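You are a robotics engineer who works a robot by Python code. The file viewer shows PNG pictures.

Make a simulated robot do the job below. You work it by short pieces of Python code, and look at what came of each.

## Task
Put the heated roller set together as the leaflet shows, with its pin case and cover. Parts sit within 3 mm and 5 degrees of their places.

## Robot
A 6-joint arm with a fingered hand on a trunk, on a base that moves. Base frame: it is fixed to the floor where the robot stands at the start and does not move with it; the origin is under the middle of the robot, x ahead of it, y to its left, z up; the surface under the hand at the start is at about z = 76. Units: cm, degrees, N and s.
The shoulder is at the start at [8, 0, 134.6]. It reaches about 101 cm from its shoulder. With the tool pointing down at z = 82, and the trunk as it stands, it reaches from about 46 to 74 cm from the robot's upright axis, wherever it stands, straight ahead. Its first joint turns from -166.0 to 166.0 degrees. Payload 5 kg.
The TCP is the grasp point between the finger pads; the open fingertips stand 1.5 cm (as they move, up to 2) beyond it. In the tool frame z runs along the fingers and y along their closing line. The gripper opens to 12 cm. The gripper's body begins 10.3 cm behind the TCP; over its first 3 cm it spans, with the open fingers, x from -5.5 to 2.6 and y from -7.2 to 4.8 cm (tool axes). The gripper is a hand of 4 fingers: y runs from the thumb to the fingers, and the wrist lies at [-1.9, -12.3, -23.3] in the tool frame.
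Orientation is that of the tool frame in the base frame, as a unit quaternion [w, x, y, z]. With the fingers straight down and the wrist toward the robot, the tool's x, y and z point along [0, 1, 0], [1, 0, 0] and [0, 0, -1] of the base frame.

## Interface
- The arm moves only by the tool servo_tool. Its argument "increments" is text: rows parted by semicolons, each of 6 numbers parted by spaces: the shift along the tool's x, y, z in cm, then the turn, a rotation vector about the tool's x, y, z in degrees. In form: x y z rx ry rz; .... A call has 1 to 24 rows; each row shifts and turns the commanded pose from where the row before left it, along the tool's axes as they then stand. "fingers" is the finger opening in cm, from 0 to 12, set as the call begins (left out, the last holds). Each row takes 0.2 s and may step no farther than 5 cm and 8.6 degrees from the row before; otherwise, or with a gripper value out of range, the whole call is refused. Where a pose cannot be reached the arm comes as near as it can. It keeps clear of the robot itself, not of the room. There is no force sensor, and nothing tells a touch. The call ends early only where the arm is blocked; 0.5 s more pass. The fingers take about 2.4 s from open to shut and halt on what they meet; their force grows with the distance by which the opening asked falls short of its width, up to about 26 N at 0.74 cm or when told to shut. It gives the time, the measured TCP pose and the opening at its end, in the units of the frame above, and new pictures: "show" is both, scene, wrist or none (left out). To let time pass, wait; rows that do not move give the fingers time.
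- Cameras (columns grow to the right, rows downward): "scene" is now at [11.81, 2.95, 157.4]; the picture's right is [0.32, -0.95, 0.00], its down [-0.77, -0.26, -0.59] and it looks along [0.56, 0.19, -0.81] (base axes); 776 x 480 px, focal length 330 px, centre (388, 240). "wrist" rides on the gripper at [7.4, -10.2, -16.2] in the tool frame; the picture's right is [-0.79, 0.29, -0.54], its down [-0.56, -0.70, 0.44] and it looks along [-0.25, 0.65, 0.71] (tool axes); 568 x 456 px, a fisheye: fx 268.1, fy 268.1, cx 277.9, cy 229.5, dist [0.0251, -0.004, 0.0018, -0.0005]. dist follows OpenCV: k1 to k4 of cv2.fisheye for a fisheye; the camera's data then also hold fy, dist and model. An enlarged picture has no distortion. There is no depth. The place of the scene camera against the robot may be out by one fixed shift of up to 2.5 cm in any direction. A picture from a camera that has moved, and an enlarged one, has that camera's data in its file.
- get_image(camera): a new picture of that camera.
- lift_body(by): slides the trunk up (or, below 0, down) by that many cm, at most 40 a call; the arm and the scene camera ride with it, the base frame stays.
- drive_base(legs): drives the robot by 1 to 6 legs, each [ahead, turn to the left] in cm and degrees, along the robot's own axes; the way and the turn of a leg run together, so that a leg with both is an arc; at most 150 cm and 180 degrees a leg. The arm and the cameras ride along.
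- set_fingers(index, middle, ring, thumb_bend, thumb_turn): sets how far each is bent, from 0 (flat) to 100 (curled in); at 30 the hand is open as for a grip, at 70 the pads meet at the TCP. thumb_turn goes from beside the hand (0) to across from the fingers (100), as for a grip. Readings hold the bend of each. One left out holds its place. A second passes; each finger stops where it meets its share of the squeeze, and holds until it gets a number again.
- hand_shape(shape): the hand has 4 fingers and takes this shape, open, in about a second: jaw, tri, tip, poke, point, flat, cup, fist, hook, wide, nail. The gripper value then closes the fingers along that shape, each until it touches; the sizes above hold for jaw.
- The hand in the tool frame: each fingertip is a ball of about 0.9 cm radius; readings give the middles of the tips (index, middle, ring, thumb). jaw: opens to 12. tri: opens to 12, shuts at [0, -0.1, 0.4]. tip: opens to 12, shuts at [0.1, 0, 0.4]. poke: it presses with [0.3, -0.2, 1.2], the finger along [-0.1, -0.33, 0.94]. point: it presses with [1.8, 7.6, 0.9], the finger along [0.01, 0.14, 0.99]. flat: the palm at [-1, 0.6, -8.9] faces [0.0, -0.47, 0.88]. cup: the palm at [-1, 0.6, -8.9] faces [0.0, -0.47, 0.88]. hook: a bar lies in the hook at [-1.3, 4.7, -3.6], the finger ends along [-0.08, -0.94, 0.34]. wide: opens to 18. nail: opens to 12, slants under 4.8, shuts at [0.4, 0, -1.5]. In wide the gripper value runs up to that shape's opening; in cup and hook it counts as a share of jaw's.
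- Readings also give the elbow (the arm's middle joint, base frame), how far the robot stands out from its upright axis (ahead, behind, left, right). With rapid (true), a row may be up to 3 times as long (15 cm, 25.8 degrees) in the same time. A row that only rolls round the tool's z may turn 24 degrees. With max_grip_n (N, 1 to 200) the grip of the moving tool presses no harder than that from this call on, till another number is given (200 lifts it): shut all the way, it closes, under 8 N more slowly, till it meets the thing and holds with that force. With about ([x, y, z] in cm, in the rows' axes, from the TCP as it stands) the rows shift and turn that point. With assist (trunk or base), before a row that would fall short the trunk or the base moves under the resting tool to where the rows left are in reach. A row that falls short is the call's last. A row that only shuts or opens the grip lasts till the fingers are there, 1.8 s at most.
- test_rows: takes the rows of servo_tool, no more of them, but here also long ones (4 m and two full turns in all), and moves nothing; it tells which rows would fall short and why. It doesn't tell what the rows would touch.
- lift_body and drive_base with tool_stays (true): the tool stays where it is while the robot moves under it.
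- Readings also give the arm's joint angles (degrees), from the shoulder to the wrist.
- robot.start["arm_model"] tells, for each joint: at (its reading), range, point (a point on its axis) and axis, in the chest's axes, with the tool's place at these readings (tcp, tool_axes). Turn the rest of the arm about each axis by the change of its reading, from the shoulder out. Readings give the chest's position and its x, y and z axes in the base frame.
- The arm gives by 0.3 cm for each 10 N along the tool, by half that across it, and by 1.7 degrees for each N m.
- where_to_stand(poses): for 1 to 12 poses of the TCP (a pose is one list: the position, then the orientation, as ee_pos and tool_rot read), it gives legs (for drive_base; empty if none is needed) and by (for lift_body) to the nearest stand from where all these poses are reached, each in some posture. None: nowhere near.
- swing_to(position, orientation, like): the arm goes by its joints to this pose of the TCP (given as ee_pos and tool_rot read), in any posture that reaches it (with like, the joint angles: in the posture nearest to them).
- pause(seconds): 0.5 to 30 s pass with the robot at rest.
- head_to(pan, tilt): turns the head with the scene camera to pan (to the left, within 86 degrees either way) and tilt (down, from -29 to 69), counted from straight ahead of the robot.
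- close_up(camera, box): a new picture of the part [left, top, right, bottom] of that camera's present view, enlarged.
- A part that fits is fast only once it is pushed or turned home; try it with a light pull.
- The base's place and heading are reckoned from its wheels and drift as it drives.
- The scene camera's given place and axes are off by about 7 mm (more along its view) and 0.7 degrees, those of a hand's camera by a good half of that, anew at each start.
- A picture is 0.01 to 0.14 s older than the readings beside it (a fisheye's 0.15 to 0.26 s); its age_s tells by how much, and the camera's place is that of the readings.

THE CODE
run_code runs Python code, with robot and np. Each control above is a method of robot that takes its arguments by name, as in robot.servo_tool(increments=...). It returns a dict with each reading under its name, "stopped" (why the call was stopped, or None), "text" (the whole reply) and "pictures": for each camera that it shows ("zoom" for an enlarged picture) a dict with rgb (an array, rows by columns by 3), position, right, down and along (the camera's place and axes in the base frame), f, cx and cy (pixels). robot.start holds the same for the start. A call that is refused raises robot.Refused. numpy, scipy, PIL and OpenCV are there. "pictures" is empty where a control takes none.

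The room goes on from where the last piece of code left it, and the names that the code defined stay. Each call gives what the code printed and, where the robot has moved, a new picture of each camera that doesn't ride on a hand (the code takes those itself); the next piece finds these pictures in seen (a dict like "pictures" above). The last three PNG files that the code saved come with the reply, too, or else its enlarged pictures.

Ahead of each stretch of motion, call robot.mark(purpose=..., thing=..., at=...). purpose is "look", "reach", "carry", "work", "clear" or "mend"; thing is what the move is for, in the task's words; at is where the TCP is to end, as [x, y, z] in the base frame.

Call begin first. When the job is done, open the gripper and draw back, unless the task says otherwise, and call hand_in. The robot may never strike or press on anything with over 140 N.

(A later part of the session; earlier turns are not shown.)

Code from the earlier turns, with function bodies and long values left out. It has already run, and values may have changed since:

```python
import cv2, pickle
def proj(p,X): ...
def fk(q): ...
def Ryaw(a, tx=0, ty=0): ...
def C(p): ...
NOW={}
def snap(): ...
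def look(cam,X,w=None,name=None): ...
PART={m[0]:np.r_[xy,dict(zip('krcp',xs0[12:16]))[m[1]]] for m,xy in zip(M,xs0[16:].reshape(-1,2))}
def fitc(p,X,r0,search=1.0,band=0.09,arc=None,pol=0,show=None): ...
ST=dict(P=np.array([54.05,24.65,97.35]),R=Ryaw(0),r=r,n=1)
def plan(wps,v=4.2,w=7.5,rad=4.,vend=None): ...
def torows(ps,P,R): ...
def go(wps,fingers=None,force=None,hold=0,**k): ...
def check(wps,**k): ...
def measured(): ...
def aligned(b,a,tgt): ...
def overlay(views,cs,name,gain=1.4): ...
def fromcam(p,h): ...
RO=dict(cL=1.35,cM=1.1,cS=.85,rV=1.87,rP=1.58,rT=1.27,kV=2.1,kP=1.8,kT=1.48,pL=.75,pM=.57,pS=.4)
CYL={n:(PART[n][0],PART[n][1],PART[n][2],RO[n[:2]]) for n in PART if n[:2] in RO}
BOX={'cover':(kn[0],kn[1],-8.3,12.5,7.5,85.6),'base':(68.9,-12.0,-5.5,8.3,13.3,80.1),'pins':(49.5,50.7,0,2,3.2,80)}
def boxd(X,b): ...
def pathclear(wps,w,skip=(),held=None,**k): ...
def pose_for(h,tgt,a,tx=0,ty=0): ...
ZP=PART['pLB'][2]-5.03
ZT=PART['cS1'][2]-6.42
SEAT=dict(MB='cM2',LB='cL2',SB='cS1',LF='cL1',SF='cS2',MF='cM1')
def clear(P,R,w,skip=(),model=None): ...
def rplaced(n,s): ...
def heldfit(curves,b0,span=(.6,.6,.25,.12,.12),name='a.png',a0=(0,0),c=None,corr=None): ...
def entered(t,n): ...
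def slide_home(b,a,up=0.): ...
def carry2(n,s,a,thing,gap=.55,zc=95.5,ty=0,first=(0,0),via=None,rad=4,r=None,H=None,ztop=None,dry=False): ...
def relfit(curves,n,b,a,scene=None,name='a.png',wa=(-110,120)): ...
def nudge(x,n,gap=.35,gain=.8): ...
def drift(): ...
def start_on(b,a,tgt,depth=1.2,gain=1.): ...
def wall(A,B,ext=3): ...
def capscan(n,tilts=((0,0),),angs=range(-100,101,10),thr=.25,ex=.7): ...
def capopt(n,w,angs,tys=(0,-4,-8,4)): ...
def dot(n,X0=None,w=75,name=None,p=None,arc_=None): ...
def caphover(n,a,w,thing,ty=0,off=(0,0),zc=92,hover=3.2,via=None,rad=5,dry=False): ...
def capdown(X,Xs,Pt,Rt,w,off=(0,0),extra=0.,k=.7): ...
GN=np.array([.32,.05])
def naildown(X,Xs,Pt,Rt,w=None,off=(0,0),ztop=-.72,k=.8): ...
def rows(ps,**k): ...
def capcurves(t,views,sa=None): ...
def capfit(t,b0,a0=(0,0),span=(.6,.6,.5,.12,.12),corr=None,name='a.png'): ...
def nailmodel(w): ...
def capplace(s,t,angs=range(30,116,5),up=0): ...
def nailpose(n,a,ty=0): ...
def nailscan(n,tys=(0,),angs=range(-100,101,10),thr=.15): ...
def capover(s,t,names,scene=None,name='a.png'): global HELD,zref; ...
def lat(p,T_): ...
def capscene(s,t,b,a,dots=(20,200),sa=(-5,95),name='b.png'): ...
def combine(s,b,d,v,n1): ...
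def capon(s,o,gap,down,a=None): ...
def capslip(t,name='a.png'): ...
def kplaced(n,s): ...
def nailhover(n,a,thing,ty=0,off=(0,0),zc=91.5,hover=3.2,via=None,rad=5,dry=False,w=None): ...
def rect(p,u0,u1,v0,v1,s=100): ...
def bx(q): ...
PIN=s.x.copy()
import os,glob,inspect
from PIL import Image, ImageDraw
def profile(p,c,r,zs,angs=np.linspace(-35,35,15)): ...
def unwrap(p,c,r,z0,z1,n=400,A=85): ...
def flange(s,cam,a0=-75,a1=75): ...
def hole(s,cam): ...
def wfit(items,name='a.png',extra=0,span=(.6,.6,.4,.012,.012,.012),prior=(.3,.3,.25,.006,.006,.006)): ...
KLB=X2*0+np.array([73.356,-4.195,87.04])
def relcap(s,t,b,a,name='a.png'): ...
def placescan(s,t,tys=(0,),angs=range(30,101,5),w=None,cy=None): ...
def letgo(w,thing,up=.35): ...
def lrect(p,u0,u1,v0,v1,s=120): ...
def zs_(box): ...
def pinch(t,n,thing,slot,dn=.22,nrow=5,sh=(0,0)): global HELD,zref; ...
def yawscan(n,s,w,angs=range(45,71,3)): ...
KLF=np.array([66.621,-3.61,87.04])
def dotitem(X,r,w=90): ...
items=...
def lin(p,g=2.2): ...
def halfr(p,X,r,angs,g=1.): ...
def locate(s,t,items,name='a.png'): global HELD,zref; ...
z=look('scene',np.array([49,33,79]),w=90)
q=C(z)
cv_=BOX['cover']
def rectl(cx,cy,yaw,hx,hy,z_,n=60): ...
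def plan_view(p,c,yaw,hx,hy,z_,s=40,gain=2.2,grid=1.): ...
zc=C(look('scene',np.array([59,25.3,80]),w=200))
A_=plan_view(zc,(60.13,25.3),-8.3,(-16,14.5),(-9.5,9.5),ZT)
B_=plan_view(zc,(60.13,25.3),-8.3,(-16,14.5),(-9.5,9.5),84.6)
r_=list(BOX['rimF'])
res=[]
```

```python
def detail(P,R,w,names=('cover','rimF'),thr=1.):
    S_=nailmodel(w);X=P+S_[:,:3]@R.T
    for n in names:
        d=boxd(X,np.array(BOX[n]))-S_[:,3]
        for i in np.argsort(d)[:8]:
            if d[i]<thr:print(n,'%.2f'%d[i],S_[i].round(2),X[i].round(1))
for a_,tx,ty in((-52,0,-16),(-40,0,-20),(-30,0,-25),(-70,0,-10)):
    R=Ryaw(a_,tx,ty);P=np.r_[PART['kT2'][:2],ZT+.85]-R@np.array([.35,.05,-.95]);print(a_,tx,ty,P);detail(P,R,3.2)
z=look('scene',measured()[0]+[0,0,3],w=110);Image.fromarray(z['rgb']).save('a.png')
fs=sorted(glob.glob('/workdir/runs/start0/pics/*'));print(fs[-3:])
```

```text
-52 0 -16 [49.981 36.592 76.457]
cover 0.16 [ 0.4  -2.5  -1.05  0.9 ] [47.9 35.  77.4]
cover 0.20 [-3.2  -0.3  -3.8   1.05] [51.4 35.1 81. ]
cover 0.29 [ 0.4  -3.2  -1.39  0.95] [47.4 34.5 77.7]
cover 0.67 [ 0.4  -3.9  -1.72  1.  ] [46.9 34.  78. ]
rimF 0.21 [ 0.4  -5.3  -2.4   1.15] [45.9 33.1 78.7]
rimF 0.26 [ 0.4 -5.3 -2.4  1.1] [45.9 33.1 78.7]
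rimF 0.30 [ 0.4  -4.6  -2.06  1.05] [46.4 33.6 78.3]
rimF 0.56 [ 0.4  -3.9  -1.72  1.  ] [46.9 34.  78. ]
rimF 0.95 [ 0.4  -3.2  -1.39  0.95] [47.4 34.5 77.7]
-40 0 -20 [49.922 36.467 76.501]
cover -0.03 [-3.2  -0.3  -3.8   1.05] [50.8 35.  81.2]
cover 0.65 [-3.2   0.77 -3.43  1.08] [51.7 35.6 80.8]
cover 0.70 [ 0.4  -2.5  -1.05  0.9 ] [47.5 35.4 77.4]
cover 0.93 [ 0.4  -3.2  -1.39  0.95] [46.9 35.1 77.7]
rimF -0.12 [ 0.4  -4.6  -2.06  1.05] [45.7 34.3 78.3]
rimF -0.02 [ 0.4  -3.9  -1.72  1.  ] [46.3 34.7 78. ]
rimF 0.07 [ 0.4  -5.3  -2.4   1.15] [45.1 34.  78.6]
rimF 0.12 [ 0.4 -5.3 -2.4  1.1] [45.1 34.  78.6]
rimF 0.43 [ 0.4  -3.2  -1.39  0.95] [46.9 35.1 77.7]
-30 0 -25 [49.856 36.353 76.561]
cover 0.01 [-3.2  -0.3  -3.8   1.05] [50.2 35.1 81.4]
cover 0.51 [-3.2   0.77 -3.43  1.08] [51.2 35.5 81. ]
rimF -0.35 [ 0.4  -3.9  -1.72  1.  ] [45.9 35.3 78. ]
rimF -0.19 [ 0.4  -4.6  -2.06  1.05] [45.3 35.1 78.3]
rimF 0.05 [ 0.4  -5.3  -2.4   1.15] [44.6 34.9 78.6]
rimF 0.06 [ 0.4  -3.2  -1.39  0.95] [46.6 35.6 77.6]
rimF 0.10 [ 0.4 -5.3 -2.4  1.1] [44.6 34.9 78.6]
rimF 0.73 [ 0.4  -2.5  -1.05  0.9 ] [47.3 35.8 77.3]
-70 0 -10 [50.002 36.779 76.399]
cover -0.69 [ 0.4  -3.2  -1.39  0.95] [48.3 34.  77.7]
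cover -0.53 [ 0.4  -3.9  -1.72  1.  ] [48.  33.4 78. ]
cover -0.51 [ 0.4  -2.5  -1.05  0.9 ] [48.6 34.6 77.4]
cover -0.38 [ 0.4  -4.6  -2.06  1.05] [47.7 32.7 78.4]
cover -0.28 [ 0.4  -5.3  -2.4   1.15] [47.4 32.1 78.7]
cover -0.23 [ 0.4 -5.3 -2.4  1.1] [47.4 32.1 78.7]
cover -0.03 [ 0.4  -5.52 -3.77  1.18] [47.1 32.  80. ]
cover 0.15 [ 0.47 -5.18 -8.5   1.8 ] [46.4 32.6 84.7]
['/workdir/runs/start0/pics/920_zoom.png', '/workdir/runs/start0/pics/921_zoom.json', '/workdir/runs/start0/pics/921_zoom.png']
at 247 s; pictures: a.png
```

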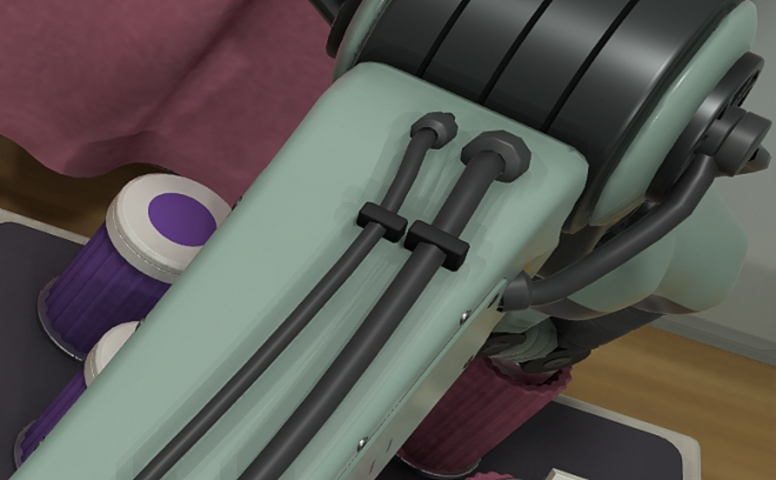

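```python
def nailhover2(n,a,thing,tx=0,ty=0,side=(0,0),zc=91.5,hover=3.2,rad=5,dry=False,first=(0,0),via=None,fingers=None):
    R=Ryaw(a,tx,ty);P=np.r_[PART[n][:2],ZT+.85]-R@np.array([.35,.05,-.95]);P0=ST['P'].copy();w0=ST['r']['gripper_width'];s_=np.r_[side,0]
    wp=[(np.r_[P0[:2]+first,zc],ST['R'])]+(via or [])+[(np.r_[P[:2],zc-1.5]+s_*2,R),(P+s_+[0,0,hover],R)]
    print('at grasp',clear(P,R,w0,(n,)));check(wp,rad=rad);pathclear(wp,w0,(n,),rad=rad)
    if dry:return
    robot.mark(purpose='reach',thing=thing,at=list(P));go(wp,rad=rad,fingers=fingers);snap();return P,R
nailhover2('kT2',-51,'second teal cap',tx=1,ty=-18,side=(0,.6),dry=True,first=(-.3,0))
```

```text
at grasp (np.float64(0.2147185651991349), 'cover')
rows 21 ik err 0.00 leaflet 13.2 maxstep 7 [-16. -11.   0. 122.   8. -72. -40.]
path clear [('1.1', 'kSB'), ('0.8', 'cover'), ('0.7', 'cover'), ('0.6', 'cover')] min 0.6
at 247 s; pictures: none, as the robot has not moved
```

```python
R=Ryaw(-51,1,-18);P=np.r_[PART['kT2'][:2],ZT+.85]-R@np.array([.35,.05,-.95]);P0=ST['P'].copy();s_=np.array([0,.6,0])
wp=[(np.r_[P0[:2]+[-.3,0],91.5],ST['R']),(np.r_[P[:2],90]+s_*2,R),(P+s_+[0,0,3.2],R)]
ps=plan(wp,rad=5)+[(P,R)];r=robot.test_rows(increments=torows(ps,ST['P'],ST['R']));print(r['text'])
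```

```text
every row is in reach
fingertips at the last pose, as now bent (base frame): [[51.1, 39.1, 77.8], [49.1, 37.1, 83.3], [50.3, 35.7, 84.9], [47.7, 35.1, 78.2]]
at 247 s; pictures: scene
```

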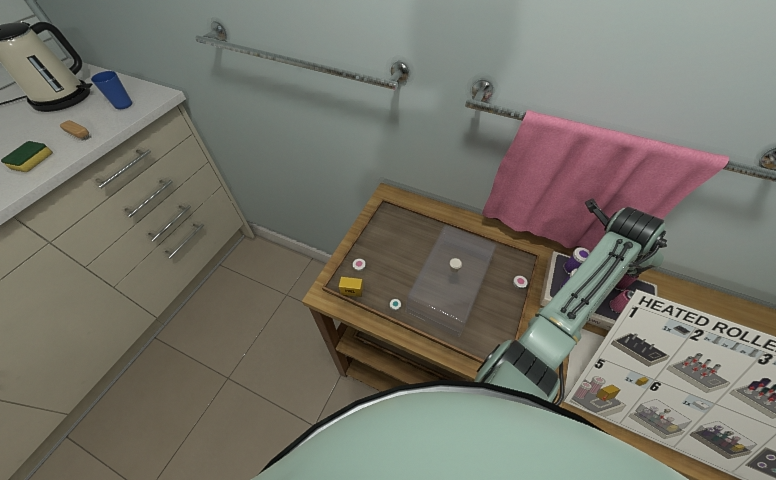

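```python
nailhover2('kT2',-51,'second teal cap',tx=1,ty=-18,side=(0,.6),first=(-.3,0))
Image.fromarray(NOW['wrist']['rgb']).resize((1136,912),Image.LANCZOS).save('c.png')
z=look('scene',np.array([49,35,80]),w=90);Image.fromarray(np.clip(z['rgb']*1.3,0,255).astype(np.uint8)).save('b.png')
X,Xs,Pt,Rt=dot('kT2',w=90,name='a.png')
q=C(look('scene',PART['dSB'],w=40));print(fitc(q,np.r_[PART['dSB'][:2],87.04],.751,.5,pol=1)[:3],PART['dSB'])
```

```text
at grasp (np.float64(0.2147185651991349), 'cover')
rows 21 ik err 0.00 leaflet 13.2 maxstep 7 [-16. -11.   0. 122.   8. -72. -40.]
path clear [('1.1', 'kSB'), ('0.8', 'cover'), ('0.7', 'cover'), ('0.6', 'cover')] min 0.6
t 251.7 at [50.   37.08 79.58] err [ 0.015 -0.074 -0.099] [ 0.436  0.042 -0.048] w 3.35 chest z 134.65 
dot on plane [-0.487  0.     0.   ] by size [ 0.016  0.014 -0.538] e 0.001 | tool [ 1.105 -0.396  2.485] hand [ 0.075 -0.002 -0.06 ]
(array([72.886, -9.994, 87.04 ]), np.float64(0.748224840469284), np.float64(0.004363751521044014)) [ 72.904 -10.019  86.466]
at 252 s; pictures: scene, c.png, b.png, a.png
```

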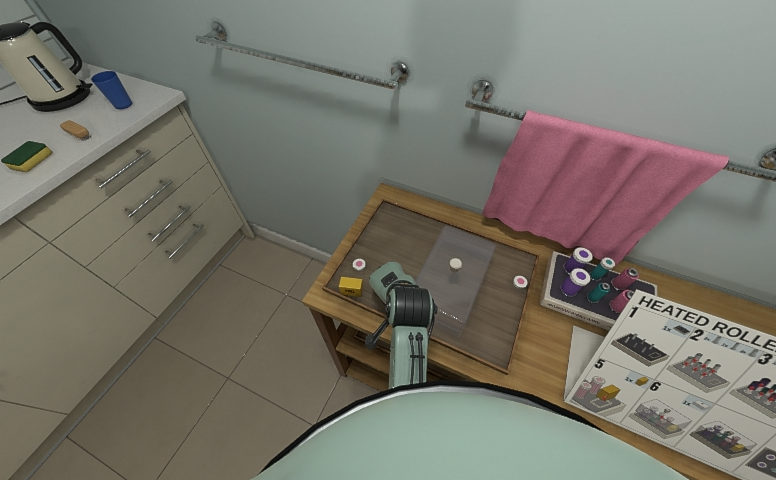

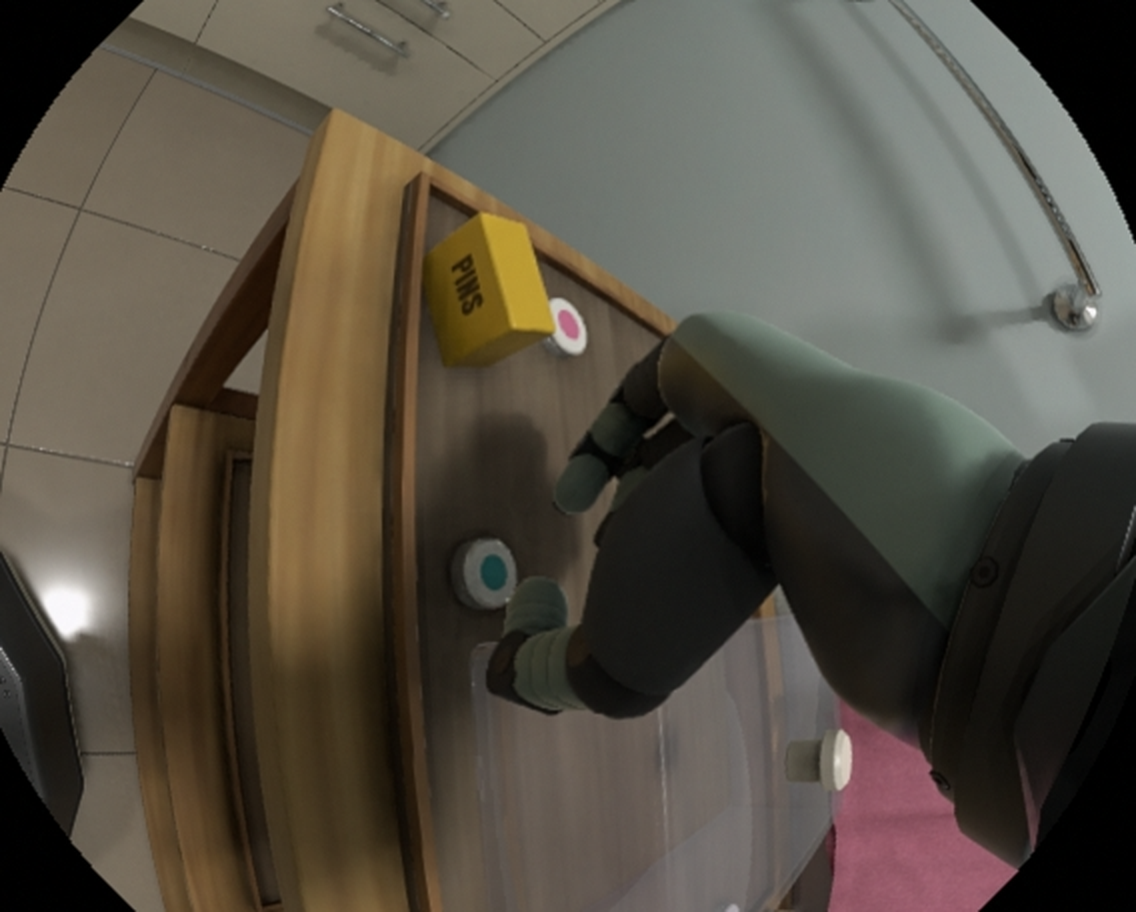

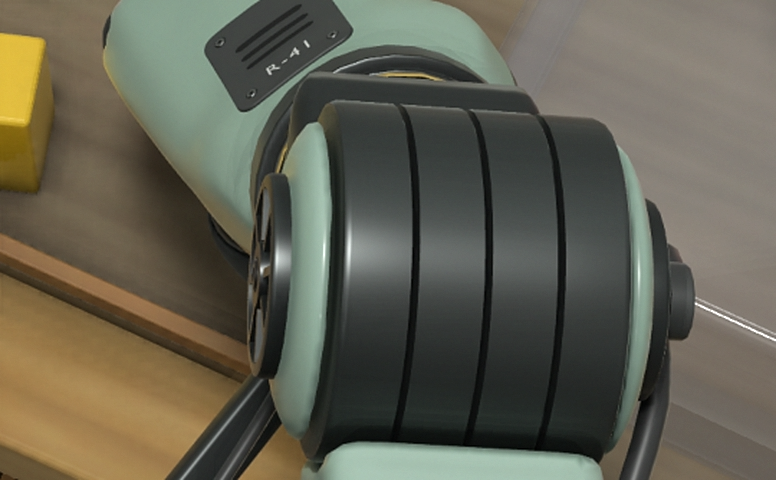

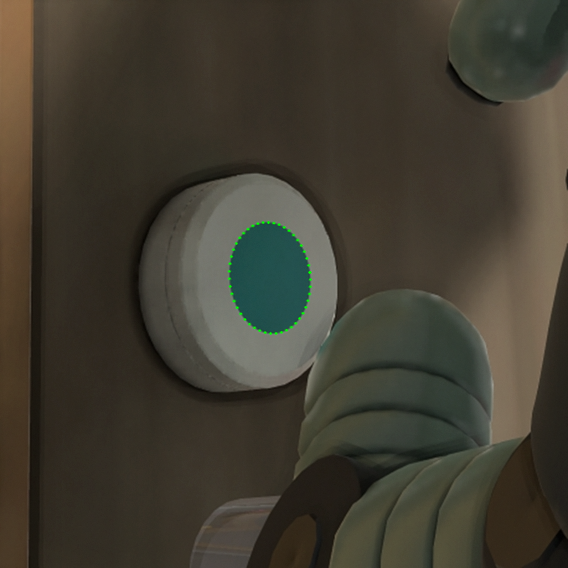

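```python
def naildown2(Xs,Pt,Rt,w=None,off=(0,0),above=.38,dry=False):
    G=Pt+Rt@np.r_[GN-np.array(off),-1.];d=Xs-G;dz=-d[2]-above;d[2]=0;d[:2]-=drift()
    print('down',dz,'side',d,'clear',clear(measured()[0]+d+np.r_[drift(),-dz-.2],ST['R'],w,tuple(k for k in CYL if k[0]=='k')))
    if dry:return
    go([(ST['P']+d*.8+[0,0,-1.2],ST['R']),(ST['P']+d+[0,0,-2.2],ST['R']),(ST['P']+d+[0,0,-dz],ST['R'])],fingers=w,v=1.2,rad=1);snap();print(ST['r']['fingertips'])
def rel(Xs,Pt,Rt):
    d=Xs-(Pt+Rt@np.r_[GN,-1.]);h=d*[1,1,0];print('cap from pinch: along x %.2f y %.2f, top under the balls %.2f'%(h@Rt[:,0],h@Rt[:,1],-d[2]))
WPIN=C(look('wrist',np.r_[PIN[:2],78.5],w=130))
naildown2(Xs,Pt,Rt,w=3.15,off=(-.08,.08))
X,Xs,Pt,Rt=dot('kT2',w=90,name='a.png');rel(Xs,Pt,Rt)
z=look('wrist',PART['kT2']+[0,-2,0],w=190);Image.fromarray(np.clip(z['rgb']*1.5,0,255).astype(np.uint8)).resize((1136,1136),Image.BICUBIC).save('b.png')
q=C(look('scene',np.array([60,25.3,87.3]),w=40));print(fitc(q,np.array([60.13,25.3,87.3]),1.55,.5,pol=-1)[:3])
```

```text
down 3.150202191578937 side [ 0.047 -0.56   0.   ] clear (np.float64(0.028861991294247158), 'rimF')
t 253.1 at [50.08 36.56 76.74] err [ 0.048 -0.034  0.211] [ 0.436  0.042 -0.048] w 3.22 chest z 134.65 
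[[0.34, 2.55, -1.32], [-1.12, -0.35, -5.59], [-3.24, -0.7, -6.57], [0.29, -2.65, -1.65]]
dot on plane [0.037 0.062 0.   ] by size [ 0.14   0.068 -0.087] e 0.004 | tool [ 0.424  0.059 -0.763] hand [0.098 0.021 0.247]
cap from pinch: along x 0.03 y 0.01, top under the balls 0.26
(array([60.088, 25.158, 87.3  ]), np.float64(1.505478767183595), np.float64(0.005014472751788056))
at 253 s; pictures: scene, a.png, b.png
```

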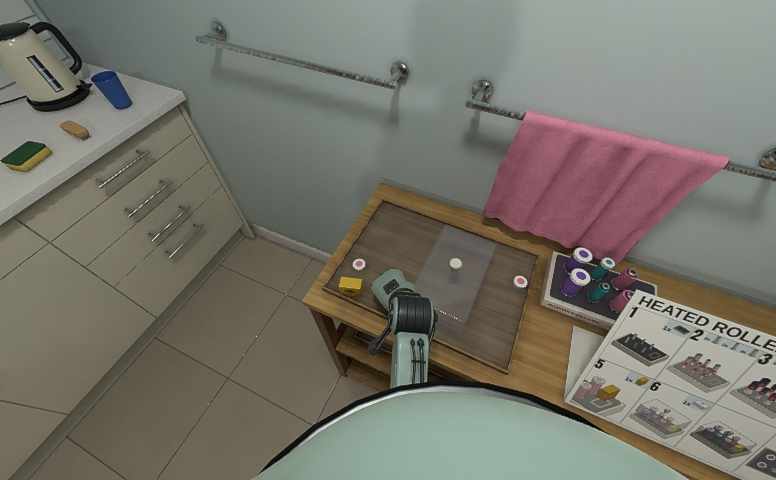

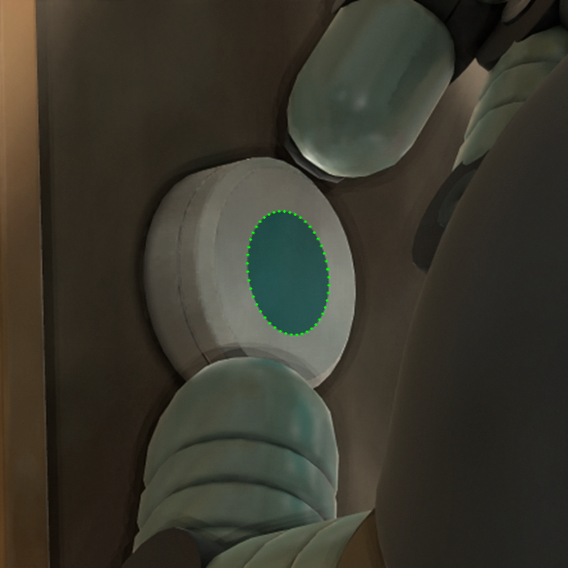

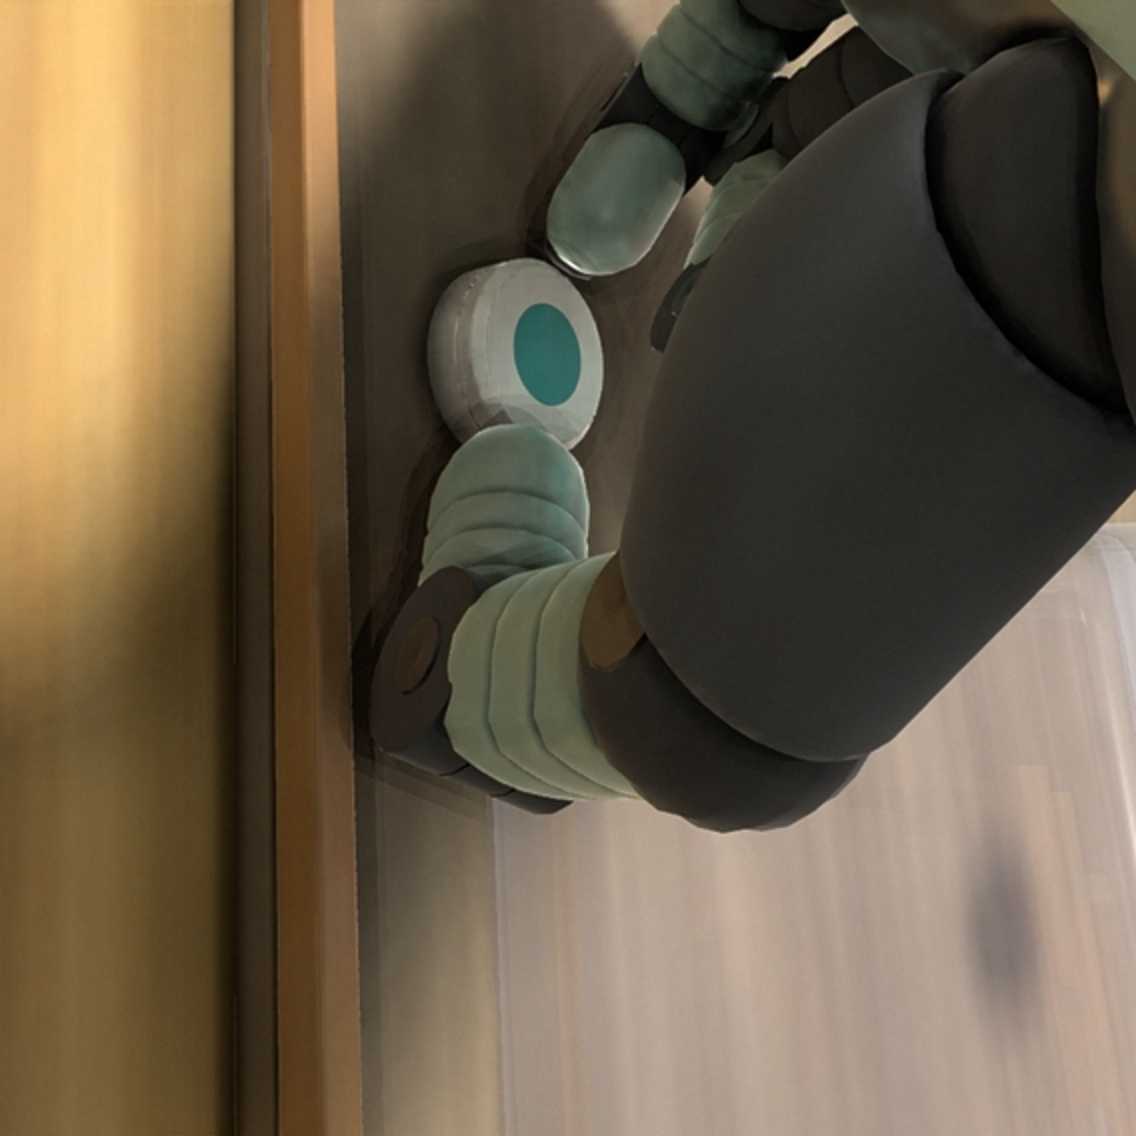

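```python
R0=ST['R'];P0=ST['P'].copy()
rows([(P0-[0,0,.08],R0)]*4,fingers=0,max_grip_n=5)
robot.mark(purpose='carry',thing='second teal cap',at=list(PART['dSF']))
rows([(P0+[0,s_,h],R0) for s_,h in ((.1,.6),(.3,1.4),(.5,2.2))]);snap()
Pm,Rm=measured();HELD,zref=capfit('T',Pm+Rm@np.array([.7,.05,.2]))
yawscan('kT2','SF',3.3,range(25,61,4))
```

```text
t 254.8 at [49.99 36.69 76.83] err [-0.042  0.096  0.381] [ 0.436  0.042 -0.048] w 2.27 chest z 134.65 
tips [0.35, 2.05, -1.57] [0.33, -2.24, -1.54]
t 255.7 at [50.03 37.26 78.95] err [-0.002  0.166  0.221] [ 0.436  0.042 -0.048] w 2.15 chest z 134.65 
tips [0.36, 2.03, -1.5] [0.33, -2.24, -1.54]
cap [49.678 37.451 78.386] tilt [-5.9 -2.2] score 2.09 | tool [0.704 0.073 0.308] [-0.25  -0.105 -0.963]
25 open 0.28 kSB shut 0.56 kSB ik 0.00
29 open 0.51 kSB shut 0.75 kSB ik 0.00
33 open 0.78 kSB shut 0.95 kSB ik 0.00
37 open 1.08 kSB shut 1.19 kSB ik 0.00
41 open 1.39 kSB shut 1.47 kSB ik 0.00
45 open 1.49 kLF shut 1.49 kLF ik 0.00
49 open 1.27 kLF shut 1.30 kLF ik 0.00
53 open 1.05 kLF shut 1.12 kLF ik 0.00
57 open 0.85 kLF shut 0.95 kLF ik 0.00
at 256 s; pictures: scene, a.png
```

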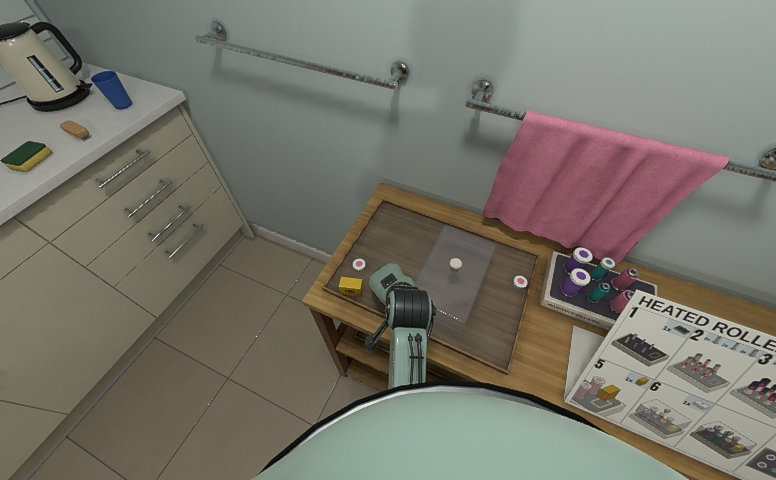

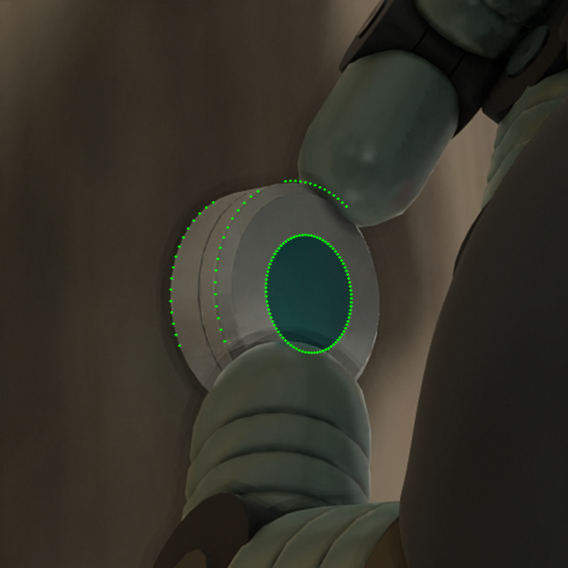

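```python
T_=PART['dSF'];P,R=pose_for(HELD,T_+[0,0,.8],48,0,0);P0=ST['P'].copy()
wp=[(P0+[0,1.2,4],ST['R']),(np.r_[P0[:2]+[0,1.2],91],ST['R']),(np.r_[P[:2]+[0,.5],91],R),(P,R)]
check(wp,rad=5);pathclear(wp,2.2,('kT2',SEAT['SF'],'rSF'),rad=5)
print(robot.test_rows(increments=torows(plan(wp,rad=5)[:24],ST['P'],ST['R']))['text'])
print([ (round(float(p_[1]),1),round(float(p_[2]),1)) for p_,_ in plan(wp,rad=5)])
```

```text
rows 20 ik err 0.00 leaflet 15.2 maxstep 8 [ 24.  30.   0.  84. -24. -90.  14.]
path clear [('0.9', 'cover'), ('1.4', 'cover')] min 0.9
every row is in reach
fingertips at the last pose, as now bent (base frame): [[67.4, -10.9, 88.5], [66.1, -9.7, 94.0], [64.5, -10.9, 95.3], [64.7, -7.8, 89.2]]
[(37.6, 80.3), (38.2, 83.3), (38.3, 87.4), (36.4, 90.6), (34.7, 91.0), (31.3, 91.0), (27.8, 91.0), (24.3, 91.0), (20.8, 91.0), (17.4, 91.0), (13.9, 91.0), (10.4, 91.0), (7.0, 91.0), (3.5, 91.0), (0.0, 91.0), (-3.4, 91.0), (-6.9, 91.0), (-8.5, 90.6), (-9.6, 88.8), (-9.8, 87.7)]
at 256 s; pictures: scene
```

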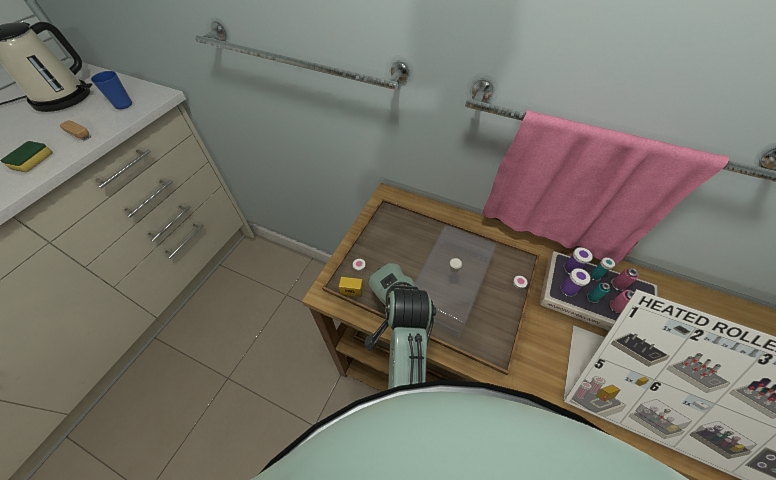

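```python
P=P+[-.1,.28,0];wp[-1]=(P,R)
go(wp,rad=5);snap()
Image.fromarray(NOW['wrist']['rgb']).resize((1136,912),Image.LANCZOS).save('c.png')
z=look('scene',PART['dSF'],w=70);Image.fromarray(z['rgb']).save('b.png')
b,a=fromcam(C(NOW['wrist']),HELD);HELD,zref=capfit('T',b,a[:2],span=(.4,.4,.3,.12,.12));b0,a0=fromcam(C(NOW['wrist']),HELD);print(b0-PART['dSF'],b0-b)
```

```text
t 260.2 at [65.37 -9.57 87.49] err [-0.054 -0.092 -0.256] [ 0.45  -0.015 -0.174] w 1.94 chest z 134.65 
cap [65.904 -9.114 86.962] tilt [ 0.5 -0.4] score 2.12 | tool [0.728 0.087 0.339] [-0.242 -0.101 -0.965]
[-0.09   0.263  0.496] [ 0.018  0.003 -0.037]
at 260 s; pictures: scene, c.png, b.png, a.png
```

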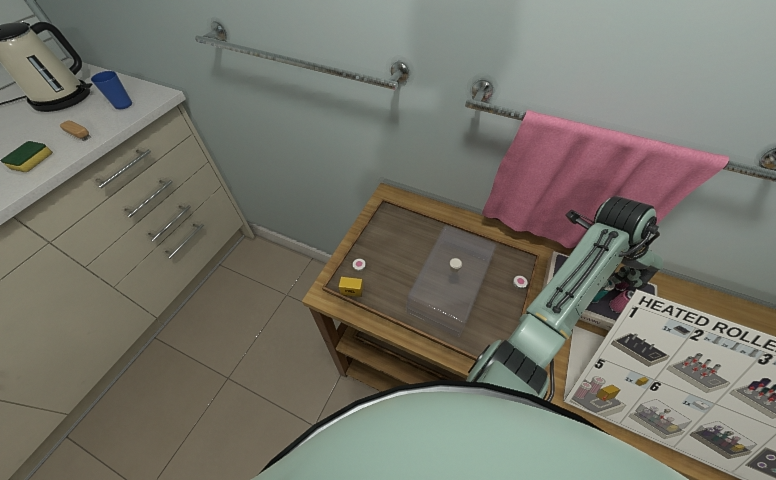

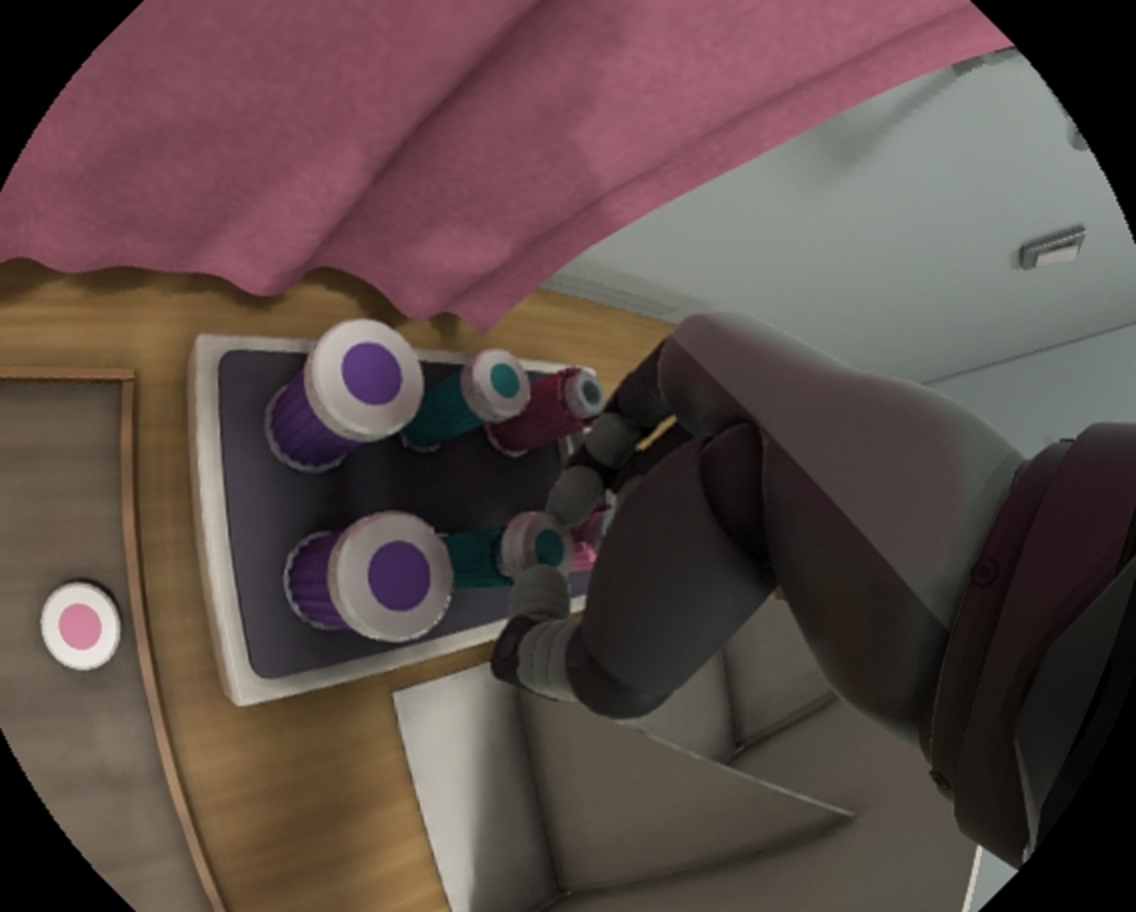

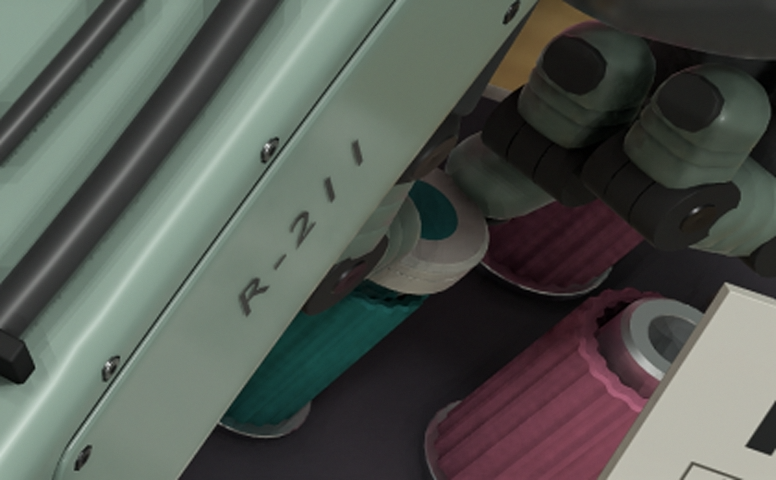

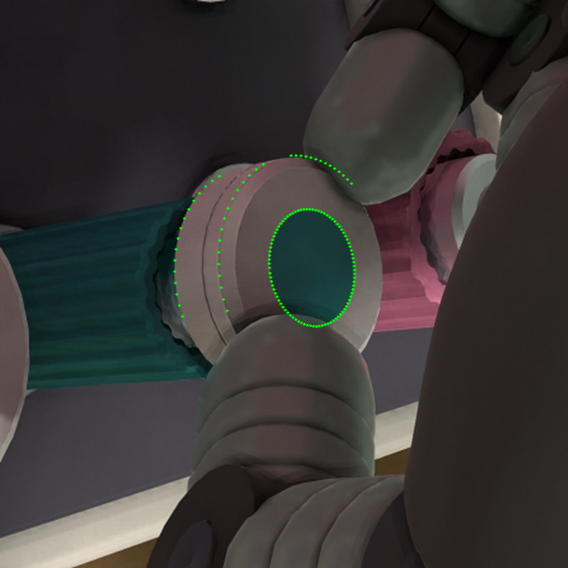

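```python
KSB=np.array([72.886,-9.994,87.04])
items=[dotitem(KLB,1.143),dotitem(KLF,1.143),dotitem(KSB,.751,60),dotitem(PART['kP2'],.96,60),
       (np.r_[PART['dMB'][:2],ZP+3],80,lambda c:[flange('MB',c,-30,75),hole('MB',c)]),
       (np.r_[PART['dLF'][:2],ZP+.2],70,lambda c:[flange('LF',c,-80,80)])]
inv,Rm_,v_=wfit(items)
b=inv(b0);a=Rm_.T@a0;print('offset',b-PART['dSF'],np.degrees(a[:2]))
v,n1=capscene('SF','T',b,a,dots=(10,170),sa=(10,95));o=combine('SF',b,np.zeros(2),v,n1);print(drift())
```

```text
pose [-0.161  0.182 -0.064] [-0.49 -0.55  0.16] 2.08
offset [0.067 0.083 0.557] [ 1.055 -0.857]
scene [-0.012  0.24 ] 2.24 lateral -0.191 [-0.568 -0.823]
wrist [0.067 0.083] combined [0.08  0.176] scene along 0.11122534094273949
[0.032 0.013]
at 260 s; pictures: a.png, b.png
```

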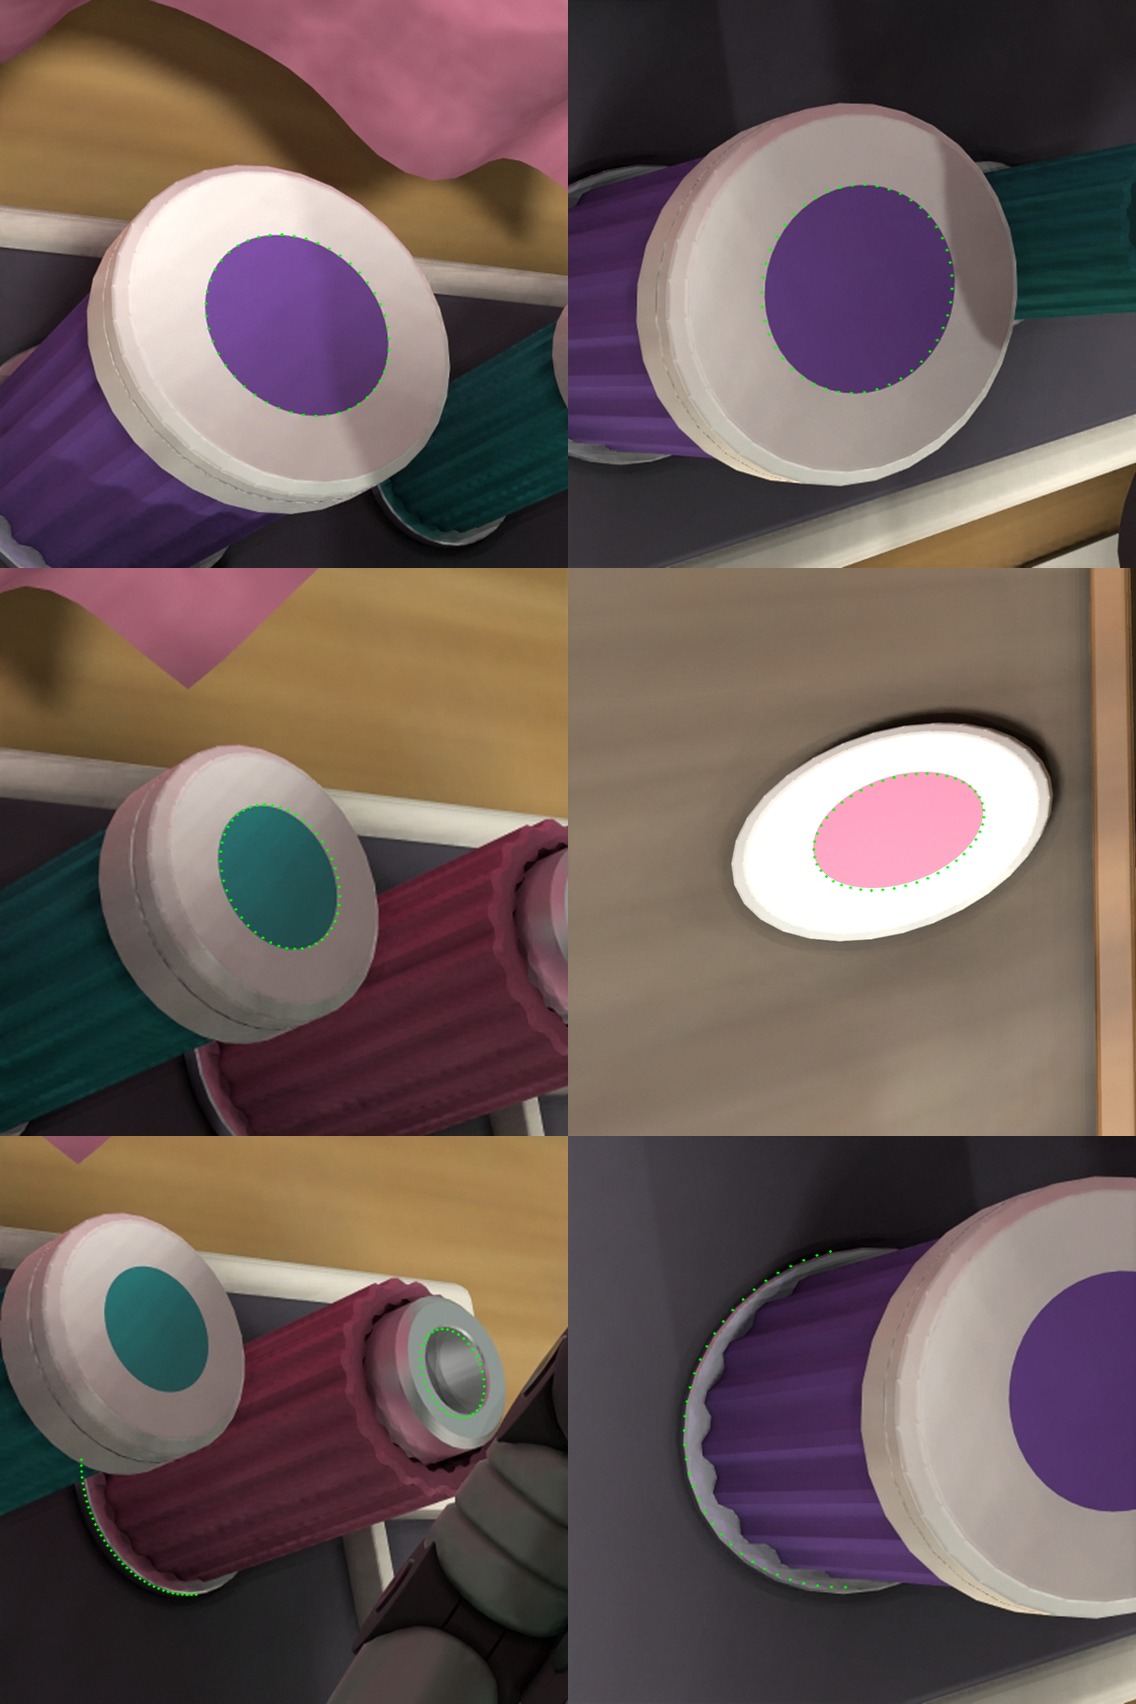

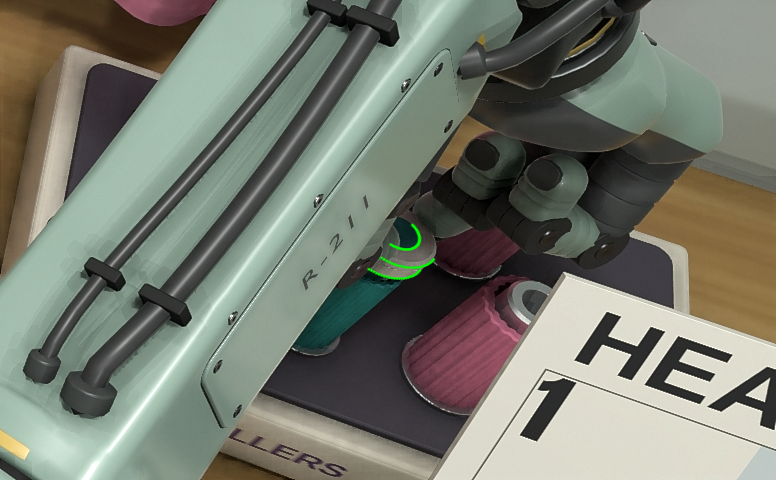

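```python
o=np.array([.075,.14]);Pa=measured()[0]
P,R=aligned(b,a,b+np.r_[-(o+drift()),0])
rows([(P-[0,0,.15],R),(P-[0,0,.4],R),(P-[0,0,.55],R)]);snap();print('moved',measured()[0]-Pa)
b,a=locate('SF','T',items,name=None)
v,n1=capscene('SF','T',b,a,dots=(10,170),sa=(10,95),name='a.png');o=combine('SF',b,np.zeros(2),v,n1)
```

```text
t 261.2 at [65.32 -9.73 87.  ] err [ 0.017 -0.109 -0.187] [ 0.623  0.275 -0.088] w 1.99 chest z 134.65 
tips [0.4, 1.89, -1.42] [0.33, -2.24, -1.54]
moved [-0.05 -0.16 -0.49]
cap [65.753 -9.283 86.467] tilt [-0.1 -1.7] score 2.23 | tool [0.731 0.089 0.435] [-0.262 -0.07  -0.963]
pose [-0.178  0.165  0.102] [-0.4  -0.45 -0.04] 2.04
slip [0. 0. 0.] offset [-0.069 -0.065 -0.104] [ 0.4 -2.1] drift [-0.01   0.024]
scene [-0.024  0.003] 2.18 lateral 0.011 [-0.57  -0.822]
wrist [-0.069 -0.065] combined [-0.059  0.027] scene along -0.042436612454357515
at 261 s; pictures: scene, b.png, a.png
```

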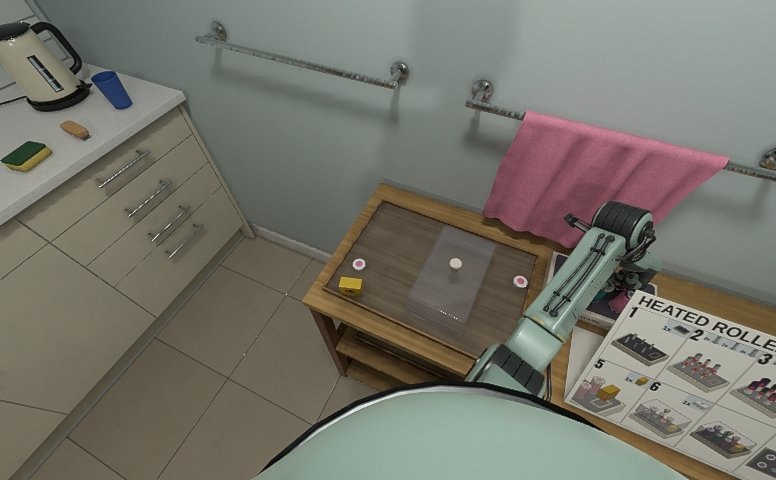

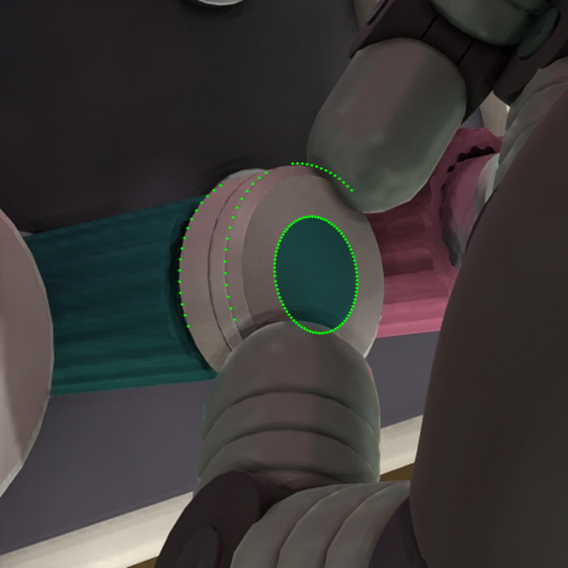

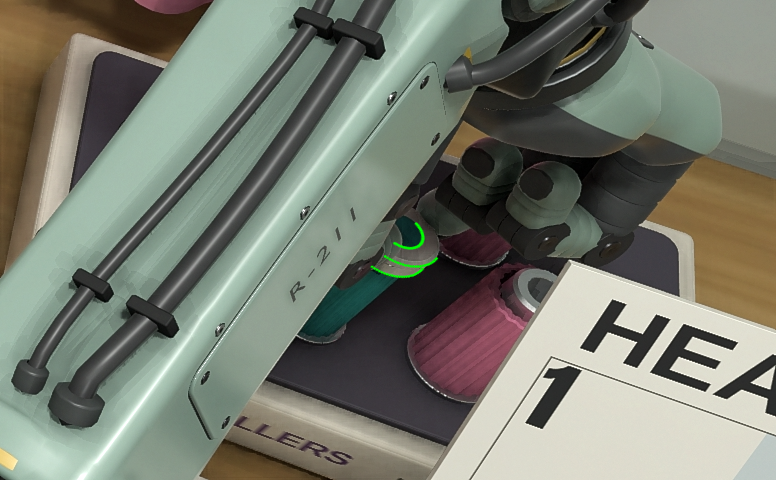

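```python
Pa=measured()[0];P0=ST['P']+[.04,0,0]
rows([(P0-[0,0,h],ST['R']) for h in(.25,.5,.75,.85)]);snap();print('moved',measured()[0]-Pa)
b,a=locate('SF','T',items,name=None)
v,n1=capscene('SF','T',b,a,dots=(10,170),sa=(10,95),name='a.png');o=combine('SF',b,np.zeros(2),v,n1)
```

```text
t 262.5 at [65.28 -9.68 86.44] err [-0.063 -0.059  0.103] [ 0.412 -0.181 -0.187] w 2.11 chest z 134.5 
tips [0.4, 1.89, -1.42] [0.37, -2.16, -1.62]
moved [-0.04  0.05 -0.56]
cap [65.791 -9.312 86.118] tilt [ 0.6 -0.1] score 2.13 | tool [0.702 0.104 0.307] [-0.233 -0.075 -0.97 ]
pose [-0.167  0.138  0.144] [-0.28 -0.5   0.03] 2.09
slip [0. 0. 0.] offset [-0.04  -0.071 -0.497] [ 1.1 -0.4] drift [ 0.038 -0.006]
scene [-0.013 -0.017] 2.19 lateral 0.021 [-0.57  -0.822]
wrist [-0.04  -0.071] combined [-0.034 -0.003] scene along -0.02456559532871915
at 262 s; pictures: scene, b.png, a.png
```

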